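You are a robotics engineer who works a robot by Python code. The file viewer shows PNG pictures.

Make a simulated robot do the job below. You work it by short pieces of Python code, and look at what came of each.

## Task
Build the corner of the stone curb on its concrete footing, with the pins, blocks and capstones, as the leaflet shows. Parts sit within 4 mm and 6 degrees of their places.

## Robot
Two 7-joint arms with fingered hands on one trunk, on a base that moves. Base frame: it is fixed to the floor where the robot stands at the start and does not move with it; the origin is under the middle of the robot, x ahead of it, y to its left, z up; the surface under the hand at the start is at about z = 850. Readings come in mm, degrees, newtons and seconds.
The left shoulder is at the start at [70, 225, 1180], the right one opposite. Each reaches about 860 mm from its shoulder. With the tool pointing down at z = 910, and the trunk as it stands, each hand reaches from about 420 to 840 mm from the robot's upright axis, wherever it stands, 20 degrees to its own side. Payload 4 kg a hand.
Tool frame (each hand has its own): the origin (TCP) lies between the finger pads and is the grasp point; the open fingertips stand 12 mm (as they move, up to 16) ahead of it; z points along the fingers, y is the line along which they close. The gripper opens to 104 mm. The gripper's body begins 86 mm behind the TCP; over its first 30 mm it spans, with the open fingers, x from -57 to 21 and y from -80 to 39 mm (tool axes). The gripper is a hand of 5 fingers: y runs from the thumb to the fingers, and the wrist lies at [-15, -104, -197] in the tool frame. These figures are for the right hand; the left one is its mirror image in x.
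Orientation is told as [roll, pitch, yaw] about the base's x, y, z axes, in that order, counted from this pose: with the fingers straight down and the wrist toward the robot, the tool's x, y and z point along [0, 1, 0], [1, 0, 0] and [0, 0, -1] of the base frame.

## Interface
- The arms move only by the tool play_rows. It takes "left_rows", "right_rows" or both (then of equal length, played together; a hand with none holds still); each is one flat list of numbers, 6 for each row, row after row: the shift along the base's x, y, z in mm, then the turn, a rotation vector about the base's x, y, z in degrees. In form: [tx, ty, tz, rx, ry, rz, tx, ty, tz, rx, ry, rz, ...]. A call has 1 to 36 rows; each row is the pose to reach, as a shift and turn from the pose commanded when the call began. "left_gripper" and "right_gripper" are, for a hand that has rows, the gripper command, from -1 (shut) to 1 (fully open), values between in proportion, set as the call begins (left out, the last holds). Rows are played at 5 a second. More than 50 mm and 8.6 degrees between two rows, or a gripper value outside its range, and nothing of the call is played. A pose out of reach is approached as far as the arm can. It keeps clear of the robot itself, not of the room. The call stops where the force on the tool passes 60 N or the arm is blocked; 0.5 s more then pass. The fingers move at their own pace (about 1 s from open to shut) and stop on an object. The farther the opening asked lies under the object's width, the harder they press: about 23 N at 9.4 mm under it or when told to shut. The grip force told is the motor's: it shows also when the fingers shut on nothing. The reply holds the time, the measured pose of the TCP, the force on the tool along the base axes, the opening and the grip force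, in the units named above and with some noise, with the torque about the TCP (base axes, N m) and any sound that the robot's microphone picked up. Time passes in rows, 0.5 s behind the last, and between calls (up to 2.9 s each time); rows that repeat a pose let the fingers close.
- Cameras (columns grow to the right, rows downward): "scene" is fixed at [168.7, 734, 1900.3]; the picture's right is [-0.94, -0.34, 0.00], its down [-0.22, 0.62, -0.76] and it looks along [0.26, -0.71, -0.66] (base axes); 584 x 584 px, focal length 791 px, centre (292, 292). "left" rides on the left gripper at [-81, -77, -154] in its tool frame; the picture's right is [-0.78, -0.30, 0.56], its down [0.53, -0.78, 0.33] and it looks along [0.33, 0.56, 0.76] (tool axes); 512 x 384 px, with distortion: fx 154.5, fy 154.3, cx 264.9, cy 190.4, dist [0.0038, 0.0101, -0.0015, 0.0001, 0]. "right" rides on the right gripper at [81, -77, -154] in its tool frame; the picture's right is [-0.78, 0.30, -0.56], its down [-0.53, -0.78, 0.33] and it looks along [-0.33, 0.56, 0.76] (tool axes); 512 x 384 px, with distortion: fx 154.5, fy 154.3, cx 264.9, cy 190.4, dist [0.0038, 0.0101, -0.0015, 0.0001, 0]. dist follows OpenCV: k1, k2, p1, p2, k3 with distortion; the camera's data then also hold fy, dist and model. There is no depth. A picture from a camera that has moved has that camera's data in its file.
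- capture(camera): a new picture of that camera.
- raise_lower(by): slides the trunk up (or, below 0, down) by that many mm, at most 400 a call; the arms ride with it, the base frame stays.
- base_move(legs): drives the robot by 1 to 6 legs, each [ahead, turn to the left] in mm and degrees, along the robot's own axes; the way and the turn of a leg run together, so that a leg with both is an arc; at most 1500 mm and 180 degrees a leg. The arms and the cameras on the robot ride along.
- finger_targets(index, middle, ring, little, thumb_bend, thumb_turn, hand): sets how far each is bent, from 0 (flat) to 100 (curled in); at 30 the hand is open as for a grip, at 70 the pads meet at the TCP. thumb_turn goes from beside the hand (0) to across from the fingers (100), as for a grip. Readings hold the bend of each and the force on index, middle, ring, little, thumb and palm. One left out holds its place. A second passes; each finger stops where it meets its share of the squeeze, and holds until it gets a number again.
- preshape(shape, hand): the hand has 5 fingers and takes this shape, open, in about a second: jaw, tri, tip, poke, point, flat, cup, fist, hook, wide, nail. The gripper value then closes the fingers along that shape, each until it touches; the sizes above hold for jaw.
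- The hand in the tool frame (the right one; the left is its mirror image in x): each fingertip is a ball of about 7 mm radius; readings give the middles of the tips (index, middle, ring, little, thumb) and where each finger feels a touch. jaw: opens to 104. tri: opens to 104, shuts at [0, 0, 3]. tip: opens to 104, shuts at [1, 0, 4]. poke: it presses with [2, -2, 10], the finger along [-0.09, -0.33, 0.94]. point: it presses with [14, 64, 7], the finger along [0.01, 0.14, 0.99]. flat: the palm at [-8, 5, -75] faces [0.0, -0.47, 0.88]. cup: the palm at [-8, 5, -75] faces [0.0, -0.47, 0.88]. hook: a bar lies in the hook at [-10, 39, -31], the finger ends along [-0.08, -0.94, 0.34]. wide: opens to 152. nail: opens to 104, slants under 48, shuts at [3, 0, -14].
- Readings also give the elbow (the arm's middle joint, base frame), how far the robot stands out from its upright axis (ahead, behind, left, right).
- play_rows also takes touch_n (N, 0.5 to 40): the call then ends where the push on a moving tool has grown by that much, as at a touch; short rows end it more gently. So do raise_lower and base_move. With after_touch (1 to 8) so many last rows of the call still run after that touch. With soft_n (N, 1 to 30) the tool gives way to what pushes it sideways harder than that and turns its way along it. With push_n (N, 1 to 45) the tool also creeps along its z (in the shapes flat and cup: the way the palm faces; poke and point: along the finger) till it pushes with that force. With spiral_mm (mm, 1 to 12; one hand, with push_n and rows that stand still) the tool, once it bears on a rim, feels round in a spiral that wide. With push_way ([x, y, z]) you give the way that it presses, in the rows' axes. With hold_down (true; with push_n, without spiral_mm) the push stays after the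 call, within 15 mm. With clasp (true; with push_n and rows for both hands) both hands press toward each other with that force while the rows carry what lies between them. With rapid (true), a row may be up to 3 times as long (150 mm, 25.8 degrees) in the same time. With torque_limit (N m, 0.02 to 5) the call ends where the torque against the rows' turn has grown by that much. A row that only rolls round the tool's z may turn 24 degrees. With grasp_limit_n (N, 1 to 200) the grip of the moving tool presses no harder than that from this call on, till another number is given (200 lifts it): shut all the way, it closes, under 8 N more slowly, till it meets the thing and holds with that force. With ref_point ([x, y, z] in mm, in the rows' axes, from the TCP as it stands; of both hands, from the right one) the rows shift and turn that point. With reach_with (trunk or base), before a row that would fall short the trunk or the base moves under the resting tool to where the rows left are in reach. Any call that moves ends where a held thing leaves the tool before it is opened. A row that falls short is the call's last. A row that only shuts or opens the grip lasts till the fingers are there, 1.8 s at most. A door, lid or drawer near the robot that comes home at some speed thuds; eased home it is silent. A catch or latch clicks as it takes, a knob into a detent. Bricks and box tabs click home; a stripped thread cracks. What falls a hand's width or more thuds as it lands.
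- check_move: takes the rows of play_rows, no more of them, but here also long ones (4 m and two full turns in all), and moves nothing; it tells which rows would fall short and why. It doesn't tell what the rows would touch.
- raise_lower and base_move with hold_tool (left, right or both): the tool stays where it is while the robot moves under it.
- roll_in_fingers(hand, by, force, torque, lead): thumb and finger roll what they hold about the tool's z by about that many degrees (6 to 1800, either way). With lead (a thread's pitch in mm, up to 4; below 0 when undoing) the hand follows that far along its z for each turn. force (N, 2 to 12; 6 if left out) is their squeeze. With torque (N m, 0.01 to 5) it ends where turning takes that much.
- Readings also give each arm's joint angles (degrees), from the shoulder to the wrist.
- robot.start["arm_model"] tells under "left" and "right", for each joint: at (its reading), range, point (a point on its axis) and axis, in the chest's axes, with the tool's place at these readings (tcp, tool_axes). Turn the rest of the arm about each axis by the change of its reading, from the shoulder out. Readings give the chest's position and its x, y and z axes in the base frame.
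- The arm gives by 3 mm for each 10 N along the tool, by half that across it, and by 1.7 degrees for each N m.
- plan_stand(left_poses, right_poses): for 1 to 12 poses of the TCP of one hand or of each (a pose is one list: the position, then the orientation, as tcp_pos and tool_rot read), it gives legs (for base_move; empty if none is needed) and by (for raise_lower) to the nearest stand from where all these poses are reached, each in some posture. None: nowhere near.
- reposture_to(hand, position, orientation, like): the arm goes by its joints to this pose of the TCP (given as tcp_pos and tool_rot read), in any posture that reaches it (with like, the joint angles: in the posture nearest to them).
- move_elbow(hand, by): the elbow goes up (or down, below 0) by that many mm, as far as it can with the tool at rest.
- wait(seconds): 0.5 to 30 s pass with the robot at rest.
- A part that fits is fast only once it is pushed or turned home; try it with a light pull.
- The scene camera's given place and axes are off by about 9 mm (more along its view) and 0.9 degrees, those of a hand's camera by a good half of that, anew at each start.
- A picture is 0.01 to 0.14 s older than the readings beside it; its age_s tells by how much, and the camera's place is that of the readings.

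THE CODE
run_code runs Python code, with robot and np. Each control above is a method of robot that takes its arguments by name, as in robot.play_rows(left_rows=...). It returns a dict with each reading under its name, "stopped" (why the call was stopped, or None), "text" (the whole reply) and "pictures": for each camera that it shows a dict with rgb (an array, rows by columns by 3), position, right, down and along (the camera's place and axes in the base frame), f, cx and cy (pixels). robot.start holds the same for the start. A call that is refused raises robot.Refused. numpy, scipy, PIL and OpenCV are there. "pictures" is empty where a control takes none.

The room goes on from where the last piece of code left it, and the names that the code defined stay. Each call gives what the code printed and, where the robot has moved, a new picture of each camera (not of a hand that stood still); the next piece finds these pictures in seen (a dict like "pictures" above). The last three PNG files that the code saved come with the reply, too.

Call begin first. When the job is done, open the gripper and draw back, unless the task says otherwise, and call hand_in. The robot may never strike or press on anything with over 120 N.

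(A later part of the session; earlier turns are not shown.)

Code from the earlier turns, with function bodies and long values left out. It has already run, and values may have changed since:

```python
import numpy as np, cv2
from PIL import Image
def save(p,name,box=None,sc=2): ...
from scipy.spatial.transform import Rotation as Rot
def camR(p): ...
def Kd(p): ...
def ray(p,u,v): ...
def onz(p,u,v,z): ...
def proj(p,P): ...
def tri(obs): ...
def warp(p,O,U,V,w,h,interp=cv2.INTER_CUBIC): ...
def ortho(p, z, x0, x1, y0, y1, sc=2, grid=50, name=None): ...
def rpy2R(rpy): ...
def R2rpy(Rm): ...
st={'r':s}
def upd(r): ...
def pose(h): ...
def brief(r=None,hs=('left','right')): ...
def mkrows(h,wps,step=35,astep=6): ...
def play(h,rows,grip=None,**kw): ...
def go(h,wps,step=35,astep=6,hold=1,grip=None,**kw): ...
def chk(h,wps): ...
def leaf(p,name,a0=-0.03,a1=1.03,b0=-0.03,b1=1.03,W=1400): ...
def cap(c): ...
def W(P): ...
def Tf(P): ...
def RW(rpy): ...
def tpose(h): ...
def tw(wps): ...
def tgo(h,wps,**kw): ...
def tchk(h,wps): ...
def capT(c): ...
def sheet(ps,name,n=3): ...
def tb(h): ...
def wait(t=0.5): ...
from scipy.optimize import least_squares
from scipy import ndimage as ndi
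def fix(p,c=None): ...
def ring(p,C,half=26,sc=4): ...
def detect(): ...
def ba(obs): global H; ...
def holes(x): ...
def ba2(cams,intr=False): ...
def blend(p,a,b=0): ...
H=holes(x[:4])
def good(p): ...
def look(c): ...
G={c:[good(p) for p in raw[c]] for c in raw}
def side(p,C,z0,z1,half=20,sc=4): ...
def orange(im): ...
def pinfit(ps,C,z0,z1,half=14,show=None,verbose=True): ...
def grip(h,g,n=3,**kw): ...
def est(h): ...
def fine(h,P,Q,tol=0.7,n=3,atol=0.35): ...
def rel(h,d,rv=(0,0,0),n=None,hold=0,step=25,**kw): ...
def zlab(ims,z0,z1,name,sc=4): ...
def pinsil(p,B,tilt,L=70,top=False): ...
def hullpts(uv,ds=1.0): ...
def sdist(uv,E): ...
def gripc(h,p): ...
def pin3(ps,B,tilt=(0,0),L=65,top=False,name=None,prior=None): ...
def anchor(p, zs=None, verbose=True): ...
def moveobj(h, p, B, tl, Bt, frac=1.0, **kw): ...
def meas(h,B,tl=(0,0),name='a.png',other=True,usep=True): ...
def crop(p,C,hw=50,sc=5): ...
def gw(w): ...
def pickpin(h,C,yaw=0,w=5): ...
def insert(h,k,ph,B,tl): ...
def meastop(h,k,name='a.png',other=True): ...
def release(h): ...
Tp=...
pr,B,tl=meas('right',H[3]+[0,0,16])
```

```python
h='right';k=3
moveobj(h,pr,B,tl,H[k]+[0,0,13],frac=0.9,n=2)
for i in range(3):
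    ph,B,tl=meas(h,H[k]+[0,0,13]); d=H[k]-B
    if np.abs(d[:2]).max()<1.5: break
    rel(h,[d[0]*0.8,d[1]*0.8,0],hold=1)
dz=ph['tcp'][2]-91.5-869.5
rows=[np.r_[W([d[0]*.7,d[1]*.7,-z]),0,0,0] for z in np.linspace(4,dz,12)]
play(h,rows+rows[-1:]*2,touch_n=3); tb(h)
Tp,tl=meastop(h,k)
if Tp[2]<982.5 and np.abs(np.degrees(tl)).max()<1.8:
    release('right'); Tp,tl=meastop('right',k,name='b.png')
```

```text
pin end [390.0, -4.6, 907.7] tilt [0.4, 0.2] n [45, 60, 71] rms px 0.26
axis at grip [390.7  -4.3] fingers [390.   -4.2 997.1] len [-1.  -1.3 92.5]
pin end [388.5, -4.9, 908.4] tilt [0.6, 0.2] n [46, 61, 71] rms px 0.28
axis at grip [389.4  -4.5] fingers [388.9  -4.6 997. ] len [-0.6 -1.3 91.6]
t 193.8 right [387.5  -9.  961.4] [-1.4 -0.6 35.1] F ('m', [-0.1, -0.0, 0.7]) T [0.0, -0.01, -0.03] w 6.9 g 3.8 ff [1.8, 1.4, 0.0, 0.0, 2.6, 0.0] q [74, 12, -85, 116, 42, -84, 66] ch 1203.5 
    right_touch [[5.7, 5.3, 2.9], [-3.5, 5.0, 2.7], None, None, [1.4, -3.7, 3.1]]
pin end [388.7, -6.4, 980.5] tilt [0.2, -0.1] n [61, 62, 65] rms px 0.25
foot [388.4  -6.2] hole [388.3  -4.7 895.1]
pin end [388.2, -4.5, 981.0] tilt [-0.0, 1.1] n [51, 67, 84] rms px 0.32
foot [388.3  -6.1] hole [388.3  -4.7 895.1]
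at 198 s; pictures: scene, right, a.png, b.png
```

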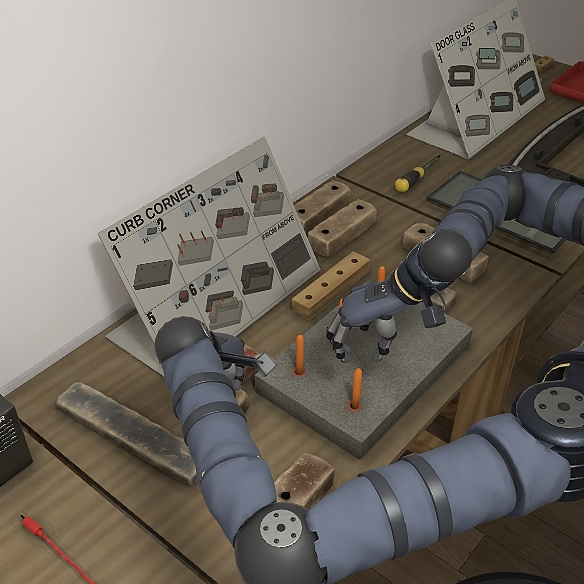

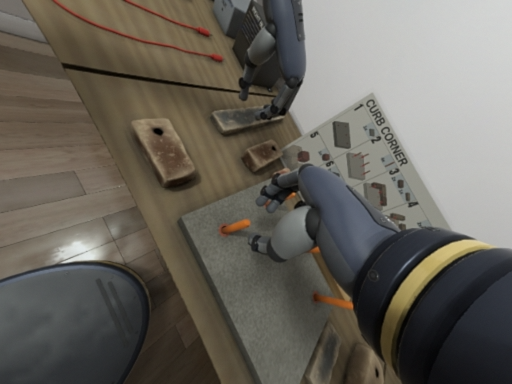

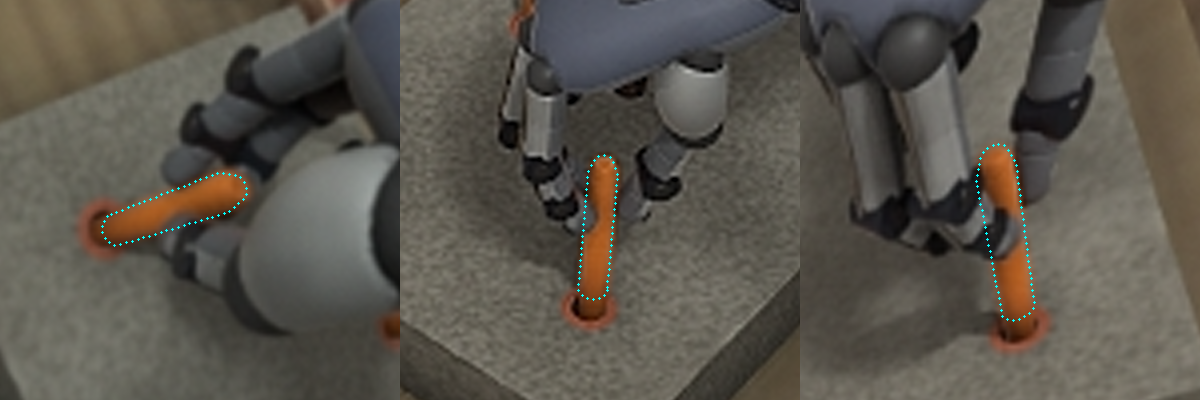

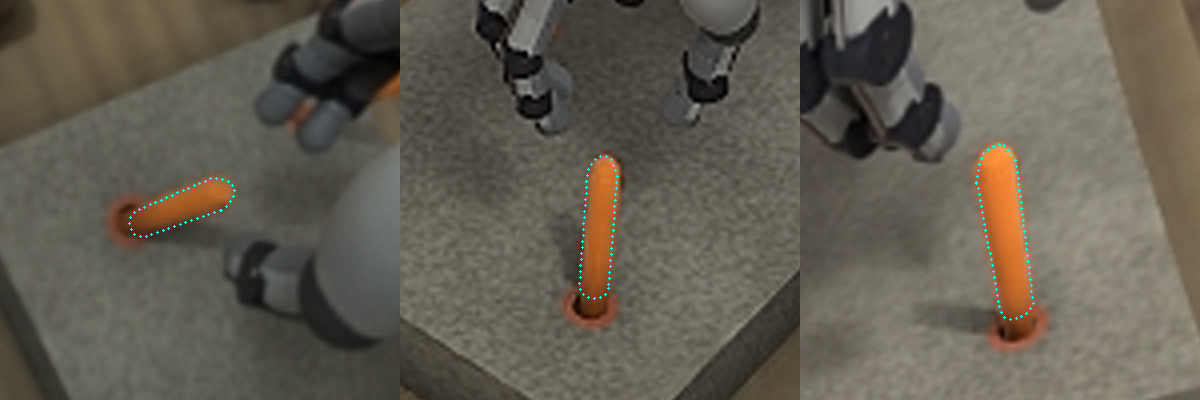

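```python
tgo('right',[([400,-40,1060],[0,0,30]),([450,-400,1060],[0,0,0])])
upd(robot.preshape(shape='jaw',hand='right'))
SV=[]
for P,Q in [([500,-560,1000],[0,0,0]),([600,-590,1000],[0,0,0]),([690,-530,1010],[0,0,0]),([560,-440,1000],[0,0,60]),([600,-430,1010],[0,0,90])]:
    tgo('right',[(P,Q)],hold=2);tb('right');SV.append(look('right'))
sheet(SV,'a.png')
ortho(SV[0],895,380,900,-600,-280,sc=2,name='b.png');
ims=[ortho(p,895,380,900,-600,-280,sc=1.5) for p in(SV[1],SV[2],SV[4])];Image.fromarray(np.hstack(ims)).save('c.png')
```

```text
t 203.9 right [ 495.3 -559.4 1002.6] [-0.2  0.2 -0.3] F ('m', [0.1, -0.3, -0.2]) T [-0.02, -0.01, -0.01] w 98.3 g 0.1 ff [0.0, 0.1, 0.1, 0.0, 0.1, 0.1] q [63, 82, -61, 103, 74, -59, 23] ch 1203.9 
t 205.3 right [ 603.3 -589.8 1000.1] [0.2 0.1 0.3] F ('m', [0.6, -0.4, -0.3]) T [0.0, 0.0, 0.01] w 98.3 g 0.0 ff [0.1, 0.0, 0.1, 0.0, 0.0, 0.0] q [72, 64, -63, 73, 75, -61, 7] ch 1201.0 
t 206.7 right [ 688.5 -530.9 1010.6] [-0.1  0.1 -0.3] F ('m', [0.2, 0.2, 0.3]) T [0.01, 0.0, 0.01] w 98.3 g 0.2 ff [0.1, 0.0, 0.1, 0.0, 0.0, 0.0] q [79, 45, -64, 53, 69, -63, 6] ch 1200.4 
t 209.4 right [ 561.7 -440.4  998. ] [ 0.3 -0.3 60.3] F ('m', [-0.3, 0.1, -0.1]) T [0.02, -0.0, -0.01] w 98.3 g 0.0 ff [0.1, 0.0, 0.0, 0.0, 0.0, 0.0] q [68, 56, -56, 76, 101, -76, -47] ch 1201.8 
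t 211.0 right [ 600.4 -429.9 1010.6] [-0.3  0.4 89.9] F ('m', [-0.0, 0.4, 0.6]) T [0.0, 0.0, 0.03] w 98.3 g 0.0 ff [0.0, 0.1, 0.0, 0.0, 0.0, 0.1] q [80, 37, -59, 42, 102, -98, -84] ch 1202.7
at 211 s; pictures: scene, right, a.png, b.png, c.png
```

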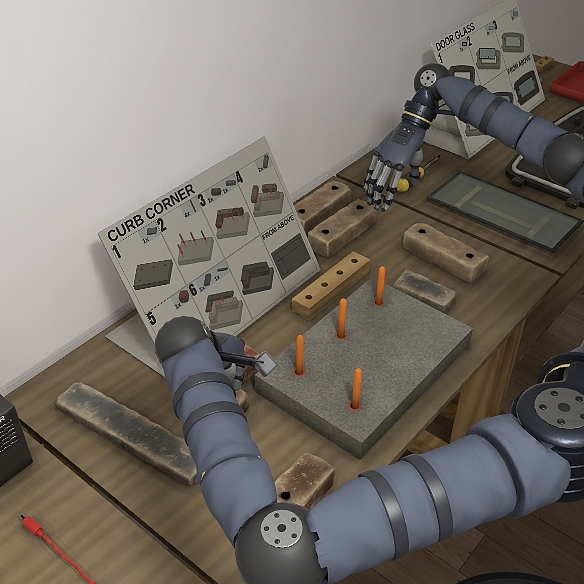

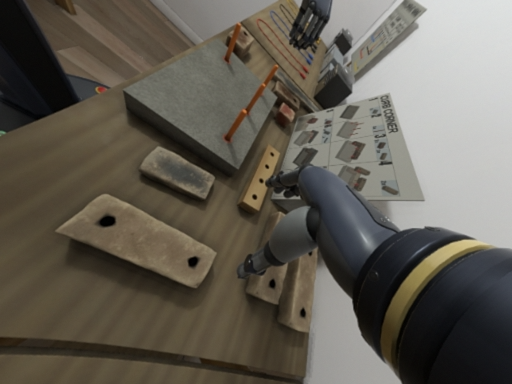

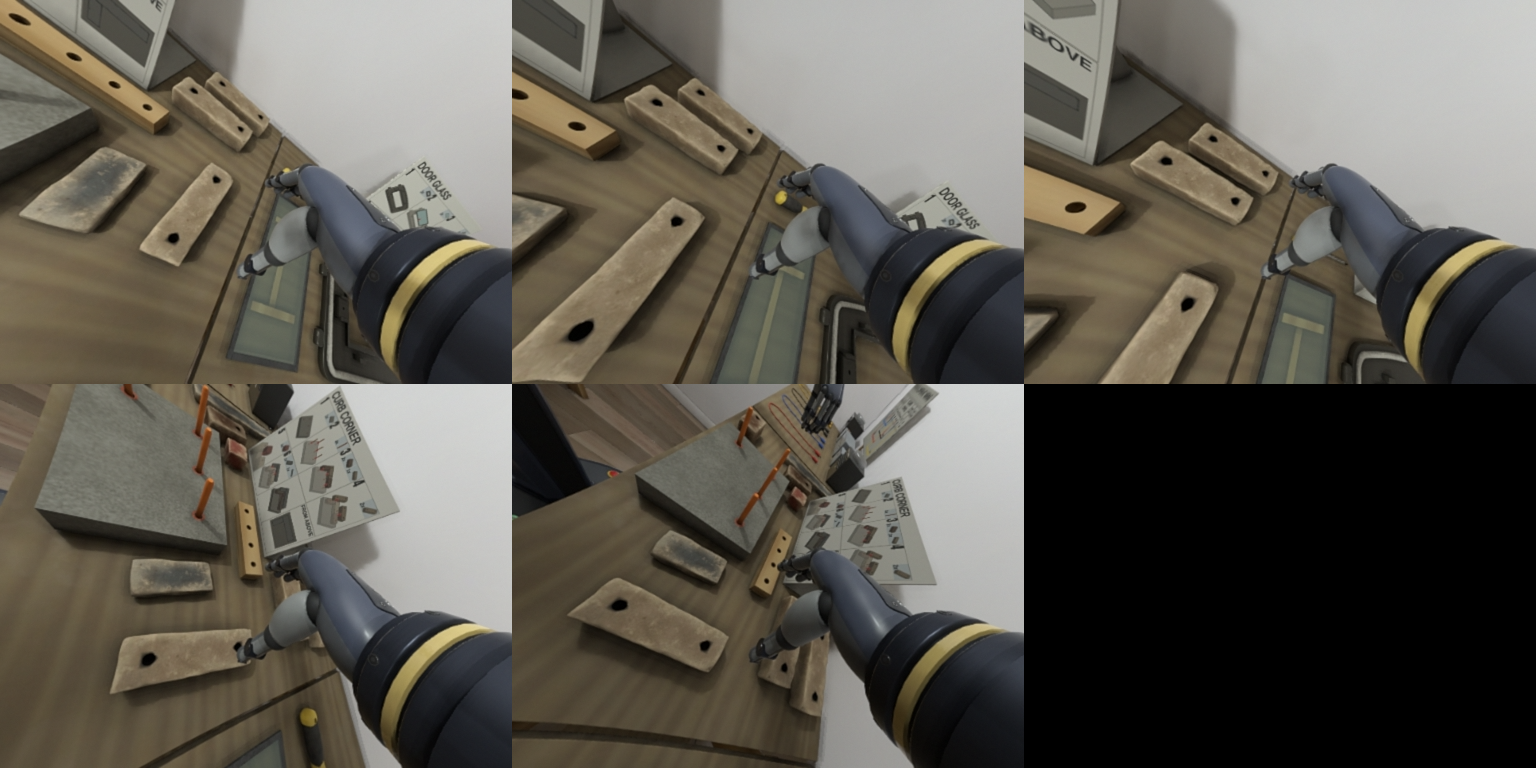

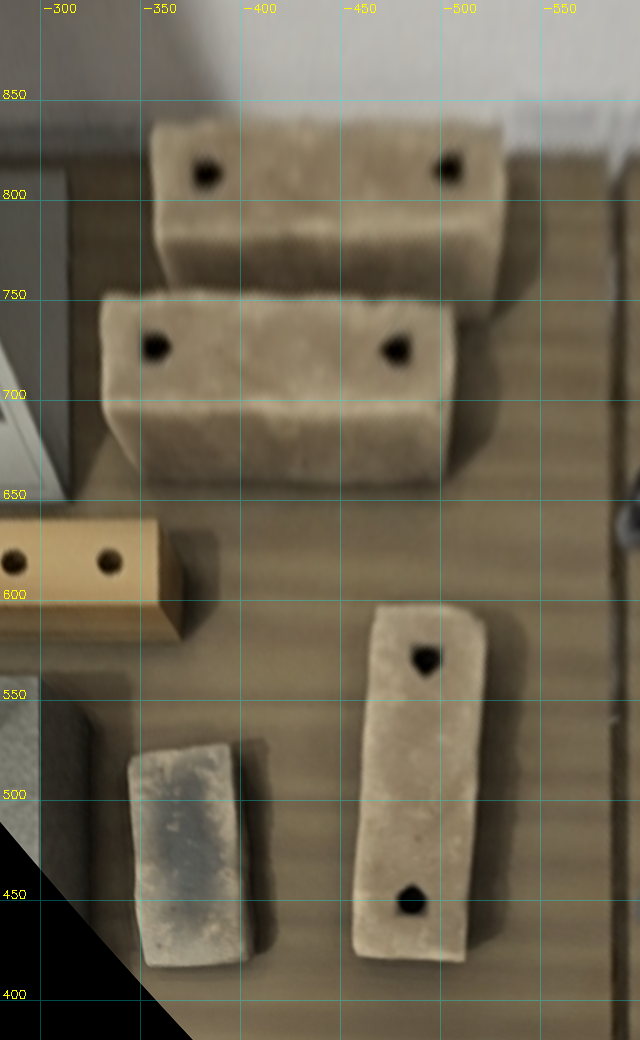

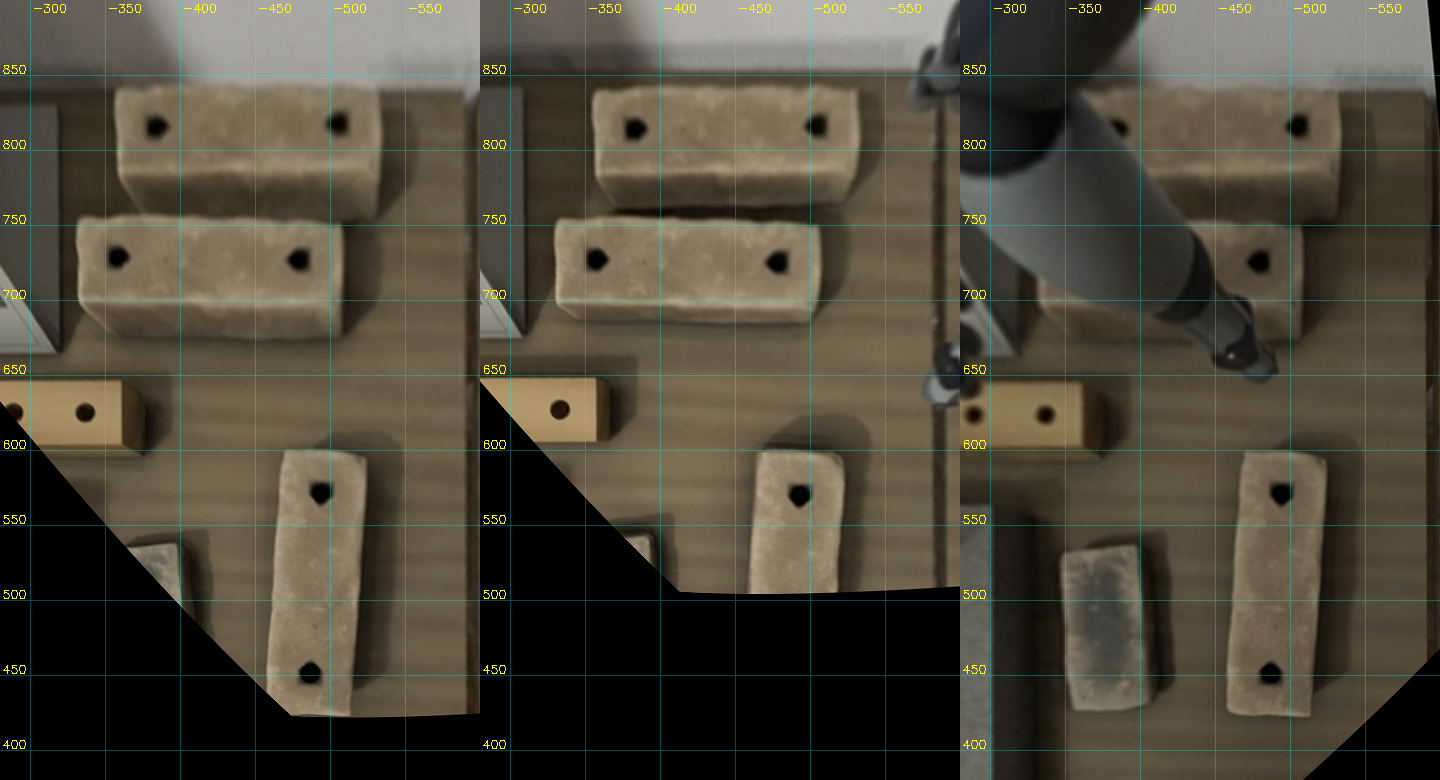

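```python
def darkc(p,C,half=16,sc=4,nrm=None):
    C=np.array(C,float);n=2*half*sc
    uv=proj(p,C);hh,ww=p['rgb'].shape[:2]
    if not(8<uv[0]<ww-8 and 8<uv[1]<hh-8): return None
    for it in range(2):
        im=warp(p,C+[half,half,0],[0,-1/sc,0],[-1/sc,0,0],n+1,n+1).astype(float)
        g=ndi.gaussian_filter(im[...,0],1.5);bg=np.percentile(g,70);lo=g.min()
        m=g<(lo+0.4*(bg-lo));lab,nl=ndi.label(m)
        best=None
        for l in range(1,nl+1):
            mm=lab==l;a=mm.sum()/sc**2
            if 90<a<290 and not(mm[0].any() or mm[-1].any() or mm[:,0].any() or mm[:,-1].any()): best=mm
        if best is None: return None
        dt=ndi.distance_transform_edt(best); mm=ndi.binary_opening(best,structure=cv2.getStructuringElement(cv2.MORPH_ELLIPSE,(int(dt.max()*1.5)|1,)*2))
        i,j=ndi.center_of_mass(mm);C=C+[half-i/sc,half-j/sc,0]
    return proj(p,C),C,2*dt.max()/sc
def hole3(ps,C,v=True):
    ob=[]
    for p in ps:
        o=darkc(p,C)
        if o: ob.append((p,*o[0]))
    if len(ob)<2: print('few',len(ob)); return None
    X,e=tri(ob)
    if v: print(np.round(X,1),len(ob),'maxerr',np.abs(e).max())
    return X
psn=look('scene')
BK={}
for nme,a,b in[('C',[571,-493],[451,-486]),('D',[727,-358],[726,-479]),('E',[814,-384],[816,-505])]:
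    A=hole3(SV+[psn,G['right'][9]],a+[895]);Bq=hole3(SV+[psn,G['right'][9]],b+[895]);BK[nme]=(A,Bq)
    print(nme,(A+Bq)/2,np.linalg.norm(A-Bq).round(1),np.degrees(np.arctan2(*(A-Bq)[1::-1])).round(1))
c=(BK['C'][0]+BK['C'][1])/2;yw=np.degrees(np.arctan2(*(BK['C'][0]-BK['C'][1])[1::-1]))+90
tgo('right',[([c[0],c[1],950],[0,0,yw])],grip=gw(88),grasp_limit_n=200); 
t=est('right')[0]; rel('right',[c[0],c[1],905]-t,n=3,touch_n=5)
t=est('right')[0]; rel('right',[c[0],c[1],879]-t,n=3,touch_n=5,hold=1); tb('right')
p=fine('right',[c[0],c[1],879],[0,0,yw],tol=1.2,n=2,atol=0.5); pre=p
print([darkc(p,X) for X in BK['C']])
```

```text
[ 571.1 -493.1  895. ] 6 maxerr 1.0
[ 450.7 -486.1  894. ] 6 maxerr 0.7
C [ 510.9 -489.6  894.5] 120.6 -3.3
[ 728.3 -357.2  894.3] 5 maxerr 0.8
[ 726.7 -478.8  894.1] 6 maxerr 0.4
D [ 727.5 -418.   894.2] 121.6 89.3
[ 815.1 -383.1  894.4] 5 maxerr 0.6
[ 817.9 -504.9  893.9] 6 maxerr 0.3
E [ 816.5 -444.   894.1] 121.8 91.3
t 216.2 right [ 511.5 -487.6  878.5] [ 0.1 -0.1 86.7] F [0.4 0.6 0.1] T [0.0, 0.0, 0.02] w 87.8 g 0.0 ff [0.0, 0.1, 0.0, 0.0, 0.0, 0.0] q [57, 55, -57, 64, 108, -83, -87] ch 1200.8 
fine right 1 err [-0.8, -1.0, 0.2] [-0.1, 0.0, 0.1]
[None, (array([223.6, 190. ]), array([ 450.6, -485.8,  894. ]), np.float64(13.5))]
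at 217 s; pictures: scene, right
```

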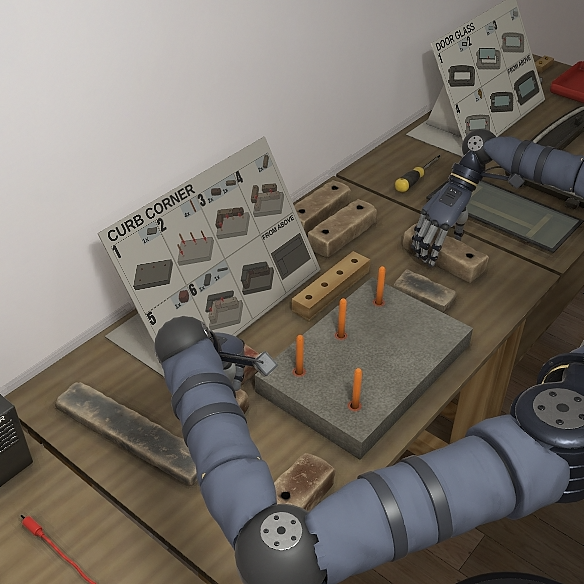

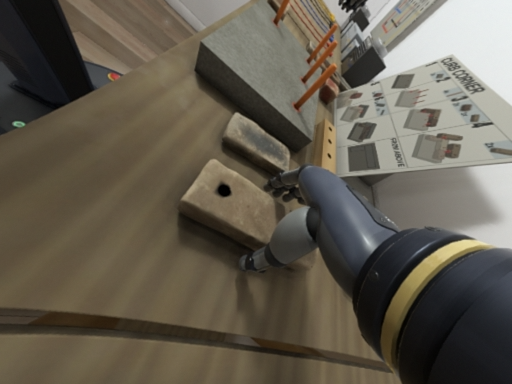

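```python
grip('right',gw(38),n=7); tb('right'); print(st['r']['right_fingertips']); g0=look('right')
rel('right',[0,0,20],n=5,hold=3); tb('right'); print(st['r']['right_fingertips']); g1=look('right')
sheet([cv2.resize(p['rgb'][130:290,165:325],None,fx=3,fy=3,interpolation=cv2.INTER_CUBIC) for p in(pre,g0,g1)],'a.png')
```

```text
t 219.3 right [ 511.5 -489.   879.2] [ 0.1 -0.  87.1] F ('m', [-0.1, -0.4, 0.1]) T [-0.04, -0.03, 0.08] w 48.7 g 23.1 ff [10.6, 7.3, 2.4, 0.7, 21.8, 0.1] q [57, 55, -57, 64, 108, -84, -87] ch 1200.8 
    right_touch [[5.3, 27.8, 4.4], [-10.9, 27.6, 3.8], [-27.7, 27.8, -0.2], [-42.1, 28.8, -11.3], [-0.4, -29.6, 3.3]]
[[6.1, 32.7, 3.8], [-11.2, 33.0, 3.6], [-27.1, 33.7, 0.6], [-41.0, 33.8, -11.9], [0.3, -34.9, 3.7]]
t 221.6 right [ 512.4 -491.4  898.4] [ 0.2 -0.1 86.7] F ('m', [-0.1, 0.3, -10.0]) T [0.01, 0.0, -0.01] w 46.7 g 22.7 ff [11.2, 7.6, 2.4, 0.6, 21.9, 0.1] q [58, 56, -56, 65, 108, -85, -85] ch 1201.4 
    right_touch [[5.8, 28.8, 4.3], [-11.2, 28.5, 3.9], [-27.9, 27.8, 0.5], [-42.3, 27.0, -12.4], [0.2, -29.4, 2.4]]
[[6.1, 32.7, 3.8], [-11.2, 33.0, 3.6], [-27.1, 33.7, 0.6], [-41.0, 33.8, -11.9], [0.3, -34.9, 3.7]]
at 222 s; pictures: scene, right, a.png
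```

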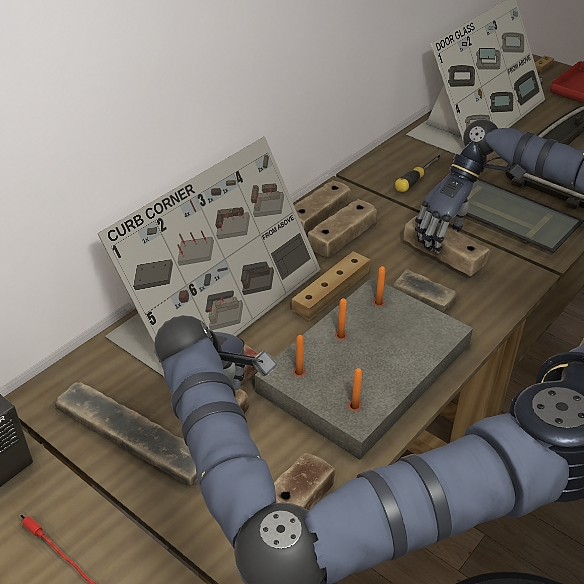

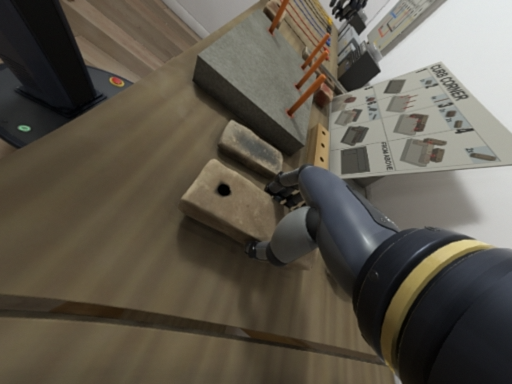

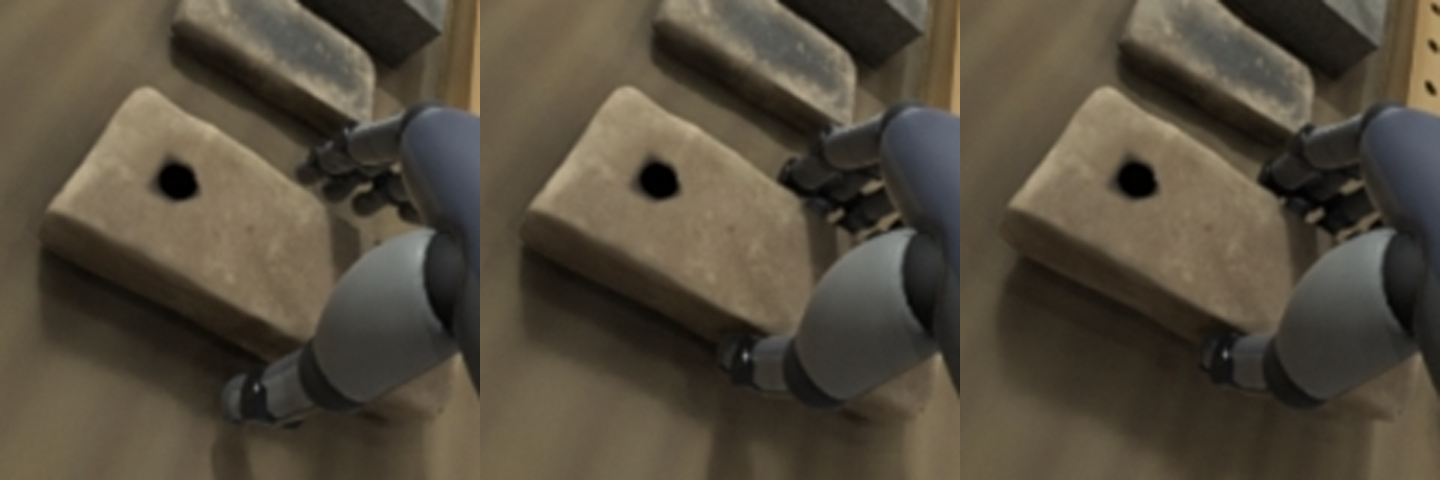

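```python
def objpose(A,Bq):  # frame: x from Bq to A, origin mid top
    x=(A-Bq).copy();x[2]=0;x/=np.linalg.norm(x);z=np.array([0,0,1.]);return (A+Bq)/2,np.c_[x,np.cross(z,x),z]
def attach(p,o,Ro): return p['R'].T@(o-p['tcp']),p['R'].T@Ro
def carried(p,att): return p['tcp']+p['R']@att[0],p['R']@att[1]
def wire(p,o,Ro,ext,holes=(),hw=90,sc=4,C=None,pins=()):
    C=o if C is None else C
    oo=proj(p,np.array(C,float))-hw;im=crop(p,C,hw,sc).copy()
    def pl(P,col):
        uv=(proj(p,P)-oo)*sc
        for q in uv:
            if np.abs(q).max()<5000: cv2.circle(im,tuple(np.round(q).astype(int).tolist()),1,col,-1)
    (x0,x1),(y0,y1),(z0,z1)=ext
    V=np.array([[x,y,z] for x in(x0,x1) for y in(y0,y1) for z in(z0,z1)])
    for i in range(8):
        for j in range(i):
            if (V[i]!=V[j]).sum()==1: pl(o+np.linspace(V[i],V[j],int(np.linalg.norm(V[i]-V[j])/5)+2)@Ro.T,(0,255,255))
    th=np.linspace(0,6.28,14)
    for hx in holes: pl(o+np.c_[hx+7.5*np.cos(th),7.5*np.sin(th),0*th]@Ro.T,(255,255,0))
    return im
o,Ro=objpose(*BK['C']);o[2]=894.5
d0=darkc(g0,BK['C'][1])[1]-BK['C'][1];print('shift seen',d0)
att=attach(g0,o+d0*[1,1,0],Ro);print(att)
LONG=((-88.5,88.5),(-28.3,28.3),(-45,0))
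tgo('left',[([600,190,1040],[0,0,-58])])
tgo('right',[([512,-490,1050],None),([508,-330,1050],[0,0,0]),([508.5,-64.4,1050],[0,0,0]),([508.5,-64.4,1028],[0,0,0])],step=25,hold=2);tb('right')
pr=look('right');pl=look('left');psn=look('scene')
o,Ro=carried(pr,att);print(o,Rot.from_matrix(Ro).as_euler('xyz',degrees=True))
for hx in(60,-60): print('pred',o+Ro[:,0]*hx,[None if darkc(p,o+Ro[:,0]*hx) is None else darkc(p,o+Ro[:,0]*hx)[1] for p in(pr,pl,psn)]); hole3([pr,pl,psn],o+Ro[:,0]*hx)
sheet([wire(p,o,Ro,LONG,(60,-60),sc=3) for p in(pr,pl,psn)],'a.png')
```

```text
shift seen [0.  0.2 0. ]
(array([  0.2,  -0.8, -15.9]), array([[-1., -0.,  0.],
       [-0.,  1., -0.],
       [-0., -0., -1.]]))
t 231.6 right [ 507.   -66.3 1028.2] [-0.2  0.1 -0.2] F ('m', [0.3, -0.2, -10.3]) T [-0.02, -0.01, 0.0] w 46.9 g 22.0 ff [9.7, 7.8, 2.3, 2.8, 22.6, 0.0] q [82, 12, -78, 99, 47, -98, 80] ch 1205.7 
    right_touch [[5.8, 27.6, 3.6], [-10.9, 28.3, 3.8], [-28.3, 27.3, 0.1], [-43.6, 27.1, -12.5], [0.6, -29.9, 3.1]]
[ 506.5  -64.3 1044.5] [ -0.1  -0.3 -90.6]
pred [ 505.8 -124.3 1044.9] [None, None, None]
few 0
pred [ 507.1   -4.3 1044.2] [array([ 505.6,   -2.5, 1044.2]), None, array([ 505.4,    1.6, 1044.2])]
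[ 508.9   -3.3 1038.5] 2 maxerr 0.3
at 232 s; pictures: scene, right, left, a.png
```

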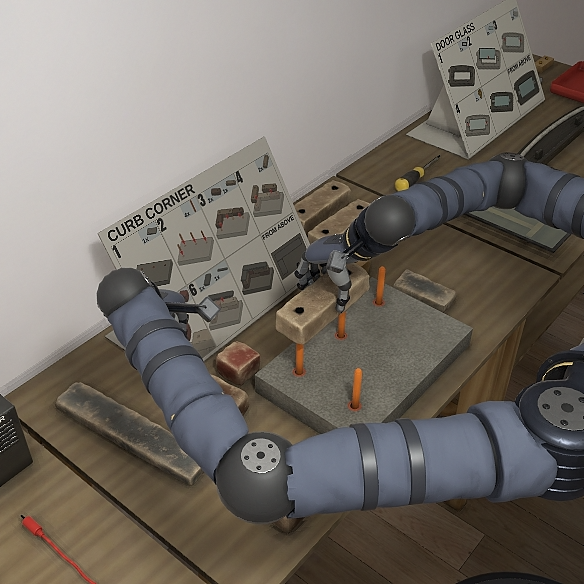

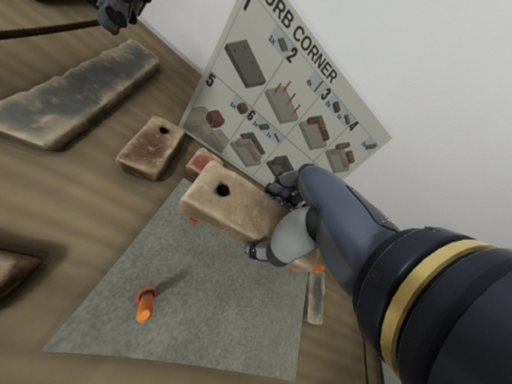

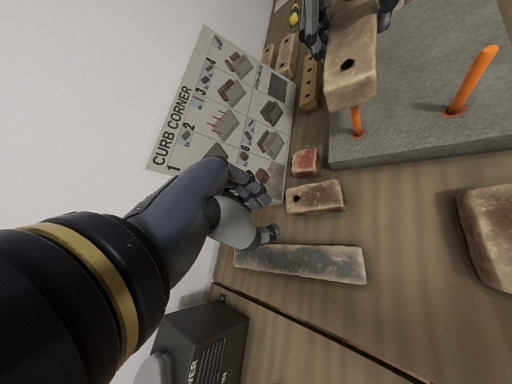

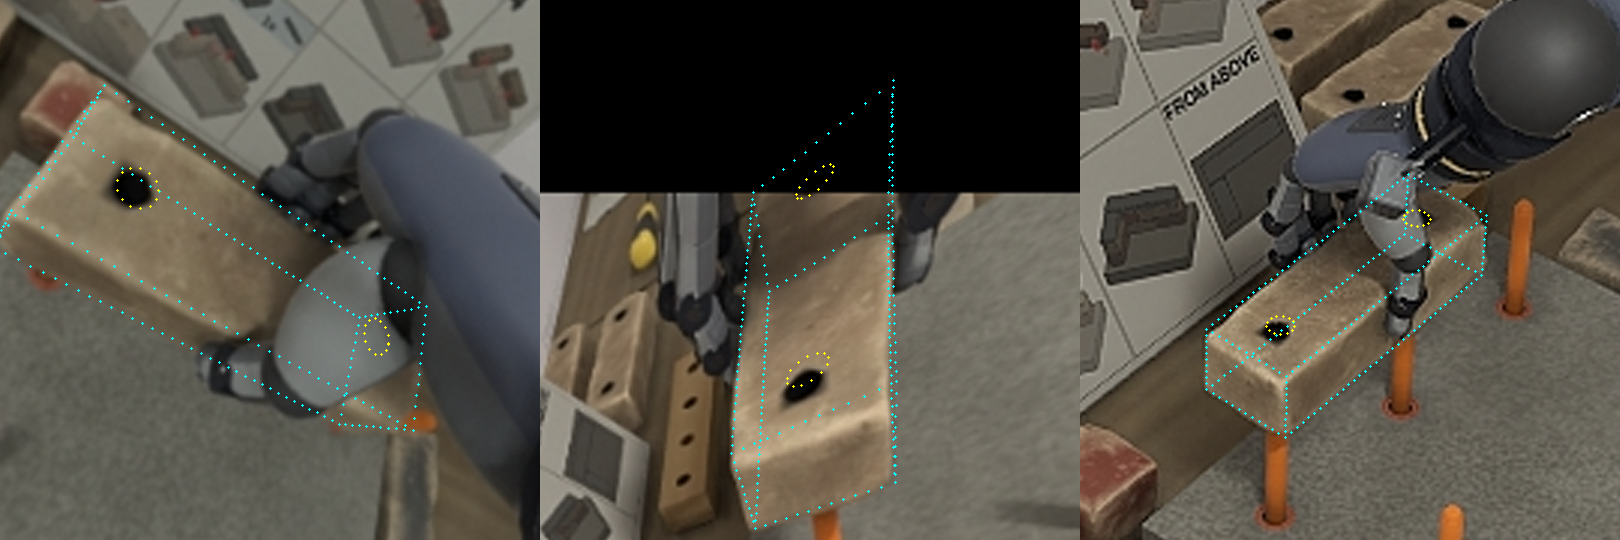

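```python
tgo('left',[([585,150,1035],[0,0,-76])],hold=1)
def blockfit(ps,o,Ro,hxs,pivot=None,verbose=True):
    o=np.array(o,float);o0=o.copy();R00=Ro.copy()
    x=np.zeros(6)
    def P(x): return o0+x[:3],Rot.from_rotvec(np.radians(x[3:])).as_matrix()@R00
    for it in range(3):
        o,Ro=P(x);ob=[]
        for p in ps:
            for hx in hxs:
                d=darkc(p,o+Ro[:,0]*hx,half=22)
                if d: ob.append((p,hx,d[0]))
        def res(x):
            o,Ro=P(x);rl=R00.T@x[3:]
            return np.r_[np.ravel([(proj(p,o+Ro[:,0]*hx)-uv)/0.4 for p,hx,uv in ob]),x[:3]/[1.2,1.2,2],rl/[0.3,4,0.8]]
        f=least_squares(res,x,loss='soft_l1');x=f.x
    o,Ro=P(x)
    if verbose: print('obs',[(p['cam'][0],hx) for p,hx,_ in ob],'res px',np.round(f.fun[:2*len(ob)]*.4,1).tolist(),'\n o',o,'corr',x,'axis',np.round(Ro[:,0],3).tolist())
    return o,Ro
pr=look('right');pl=look('left');psn=look('scene')
o,Ro=carried(pr,att)
o,Ro=blockfit([pr,pl,psn],o,Ro,(60.4,-60.4))
sheet([wire(p,o,Ro,LONG,(60,-60),sc=3) for p in(pr,pl,psn)],'a.png')
```

```text
obs [('r', -60.4), ('l', 60.4), ('l', -60.4), ('s', -60.4)] res px [0.0, -0.2, -0.0, -0.0, -0.1, 0.0, 0.4, 0.1] 
 o [ 505.7  -63.9 1042.8] corr [-0.6  0.4 -1.8 -3.1  0.   0.2] axis [-0.008, -0.998, 0.061]
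at 233 s; pictures: scene, left, a.png
```

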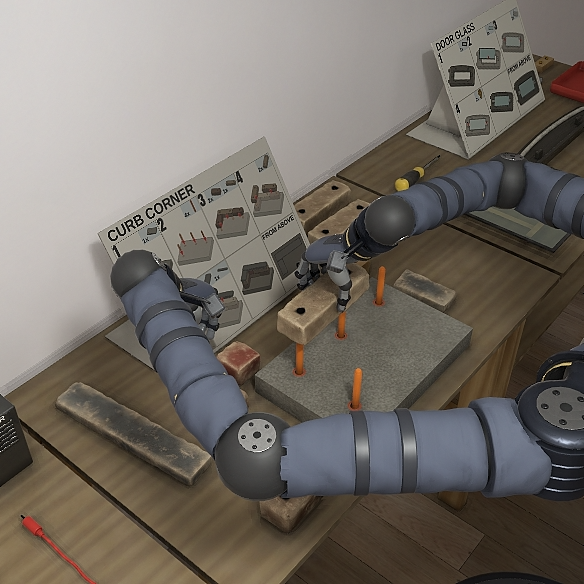

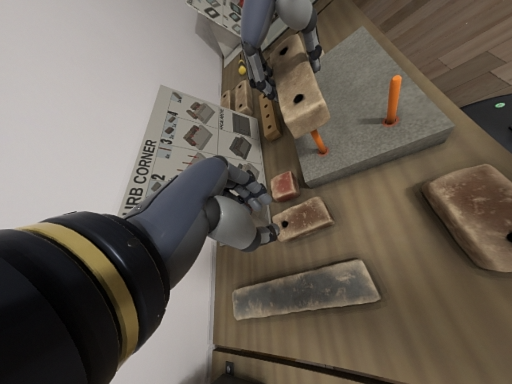

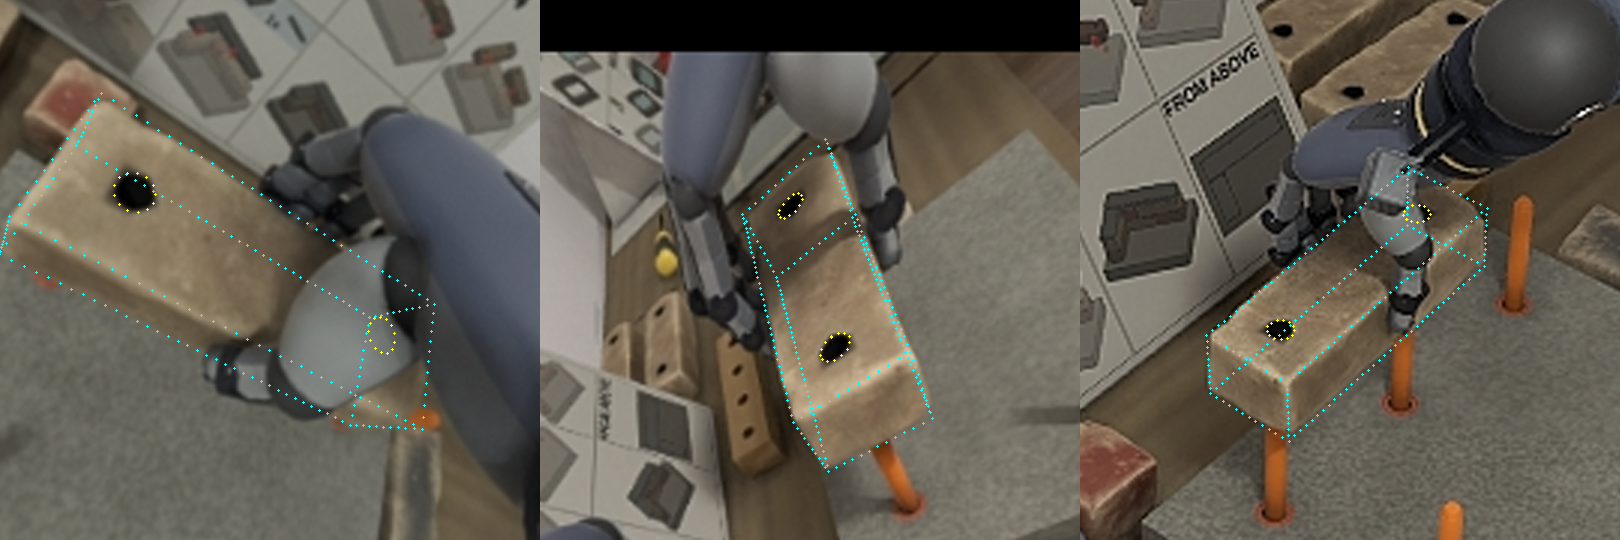

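```python
def carryto(h,p,o,Ro,ot,Rt,gain=1.0,**kw):
    rv=Rot.from_matrix(Rt@Ro.T).as_rotvec()*gain;Rm=Rot.from_rotvec(rv).as_matrix()
    ot=o+(np.array(ot)-o)*gain
    tn=ot-Rm@(o-p['tcp'])
    return rel(h,tn-p['tcp'],np.degrees(rv),**kw)
def Rz(a): return Rot.from_euler('z',a,degrees=True).as_matrix()
def measblock(h,hxs,ext,name='a.png',other=True):
    global att
    ot='left' if h=='right' else 'right'
    ph=look(h);ps=[ph]+([look(ot)] if other else [])+[look('scene')]
    o,Ro=carried(ph,att);o,Ro=blockfit(ps,o,Ro,hxs);att=attach(ph,o,Ro)
    print(' bottom holes',[np.round(o+Ro@[hx,0,-45],1).tolist() for hx in hxs],'eul',Rot.from_matrix(Ro).as_euler('xyz',degrees=True))
    sheet([wire(p,o,Ro,ext,hxs,sc=3) for p in ps],name,len(ps))
    return ph,o,Ro
att=attach(pr,o,Ro)
OT=np.array([508.4,-64.5,1032]);RTg=Rz(-89.6)
carryto('right',pr,o,Ro,OT,RTg,n=2,hold=1)
pr,o,Ro=measblock('right',(60.4,-60.4),LONG)
```

```text
obs [('r', -60.4), ('l', 60.4), ('l', -60.4), ('s', -60.4)] res px [-0.2, 0.3, -0.0, 0.0, -0.7, 0.1, -0.0, -0.2] 
 o [ 508.7  -65.9 1032.1] corr [-0.6  0.   0.1  0.5  0.   0.1] axis [0.009, -1.0, -0.008]
 bottom holes [[509.4, -125.9, 986.7], [508.4, -5.2, 987.6]] eul [  0.3   0.4 -89.5]
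at 235 s; pictures: scene, right, a.png
```

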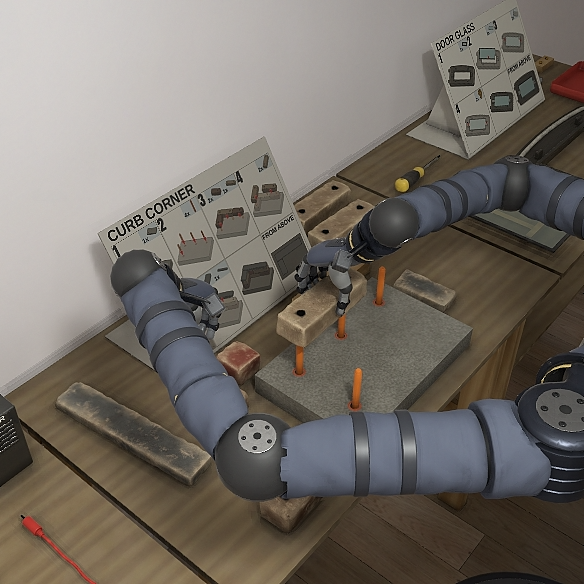

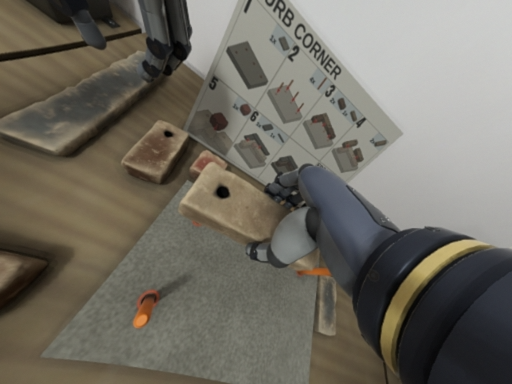

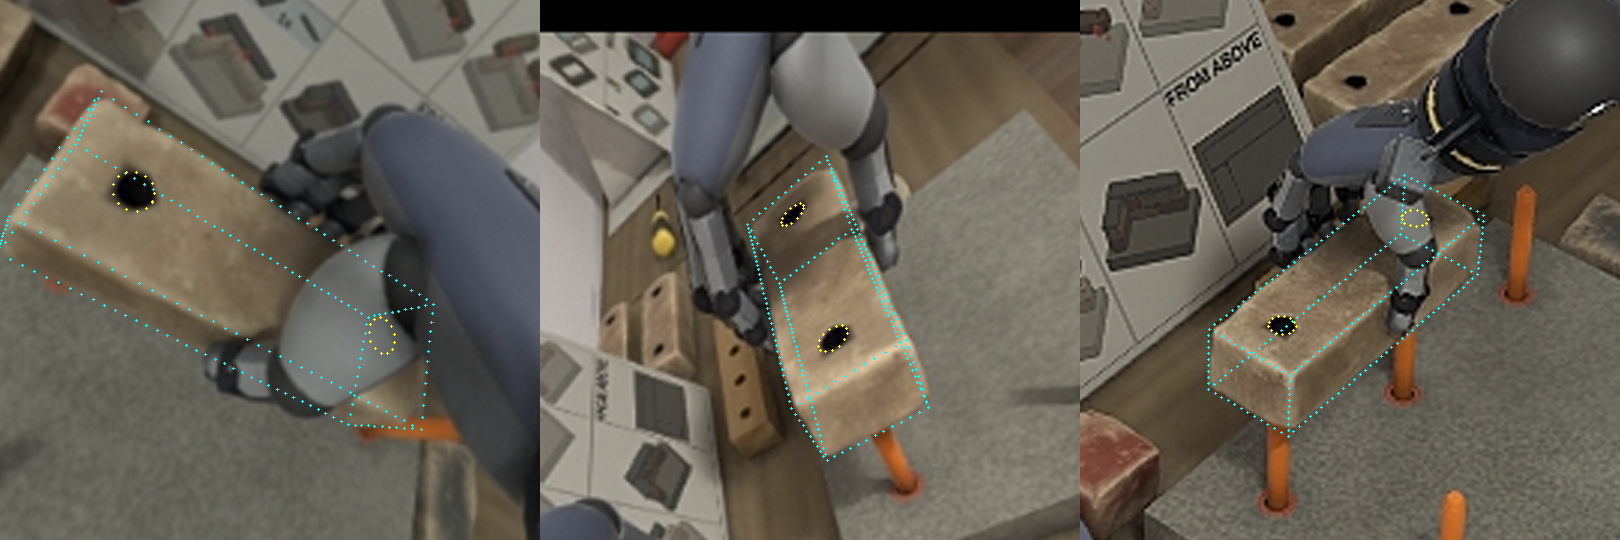

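```python
rows=[np.r_[W([-0.4,0.7,-z]),0,0,0] for z in np.linspace(2,22,10)]
play('right',rows,touch_n=2.5); tb('right')
pr,o,Ro=measblock('right',(60.4,-60.4),LONG)
```

```text
t 237.4 right [ 509.8  -62.7 1002.1] [3.2 0.1 0.8] F [-0.8 -0.7 -9. ] T [-0.09, -0.02, -0.03] w 47.0 g 22.1 ff [10.5, 7.9, 1.8, 1.2, 21.3, 0.0] q [79, 14, -78, 101, 45, -92, 81] ch 1201.7 stopped in row 10 (right hand): the force on the tool changed by as much as was asked; the commanded pose now lies on the row's line, as far along as the tool got
    right_touch [[5.2, 27.9, 4.4], [-10.0, 27.9, 3.4], [-27.9, 27.0, 0.2], [-43.3, 25.7, -11.8], [1.3, -29.9, 3.1]]
    stopped in row 10 (right hand) the force on the tool changed by as much as was asked; the commanded pose now lies on the row's line, as far along as the tool got
obs [('r', -60.4), ('l', 60.4), ('l', -60.4), ('s', -60.4)] res px [-0.2, 0.3, -0.1, 0.0, -0.3, -0.1, 0.0, -0.1] 
 o [ 508.9  -58.2 1015.2] corr [ 0.9  4.  -1.3 -9.3 -0.1 -1.6] axis [-0.018, -0.988, 0.153]
 bottom holes [[507.6, -124.7, 980.0], [509.8, -5.4, 961.5]] eul [  0.   -8.8 -91. ]
at 238 s; pictures: scene, right, a.png
```

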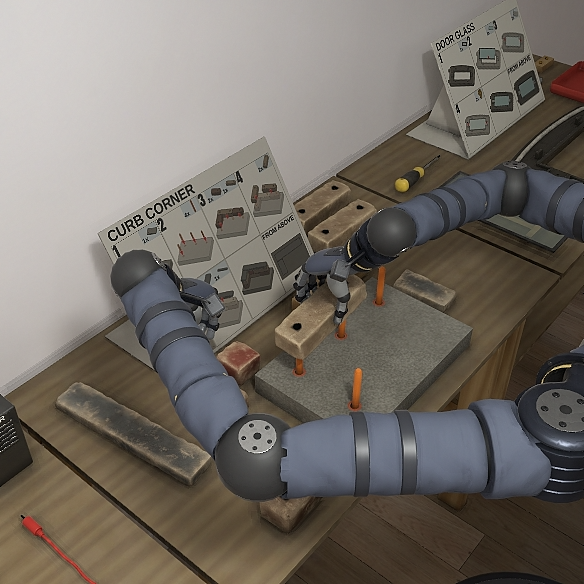

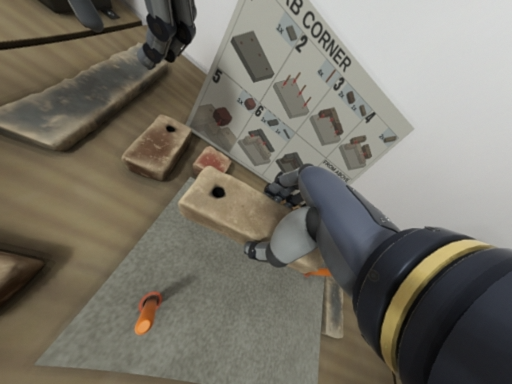

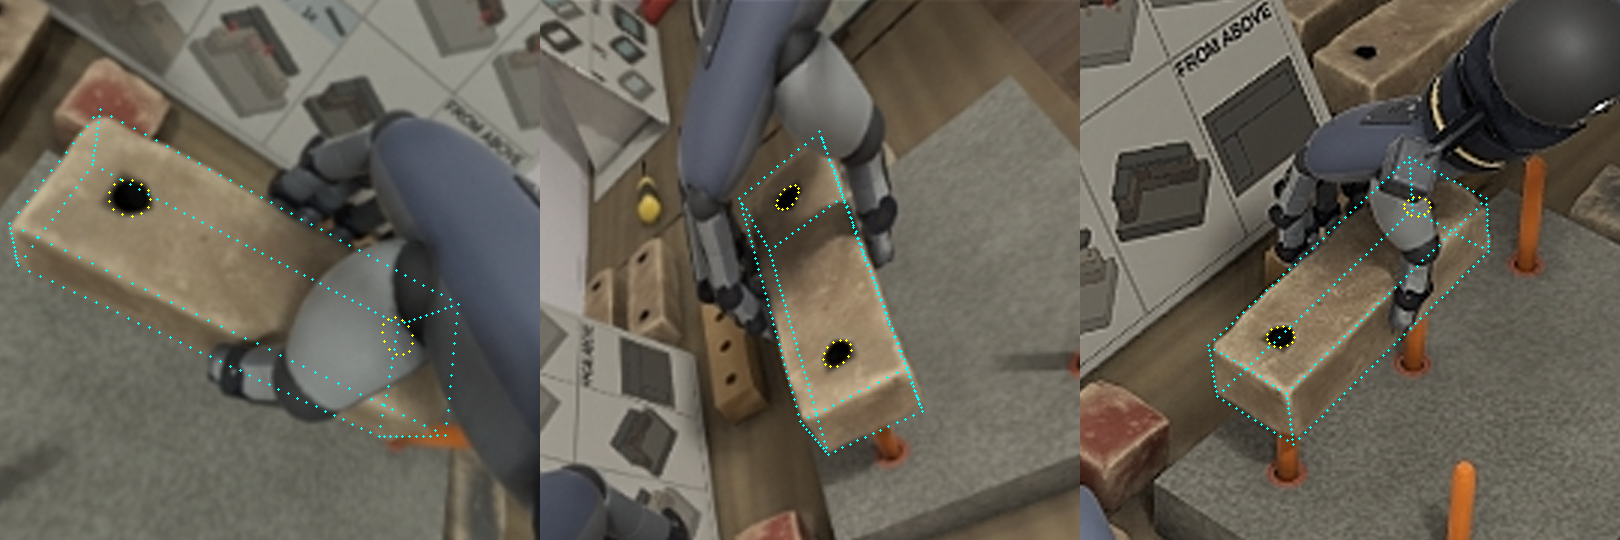

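```python
psn=look('scene');pl=look('left');pr=look('right')
ims=[side(psn,H[k],885,1030,30)[0] for k in(0,1,2)]+[side(pl,H[0],885,1030,30)[0],side(pr,H[1],885,1030,30)[0],side(pr,H[2],885,1030,30)[0]]
zlab(ims,885,1030,'a.png')
```

```text
at 238 s; pictures: a.png
```

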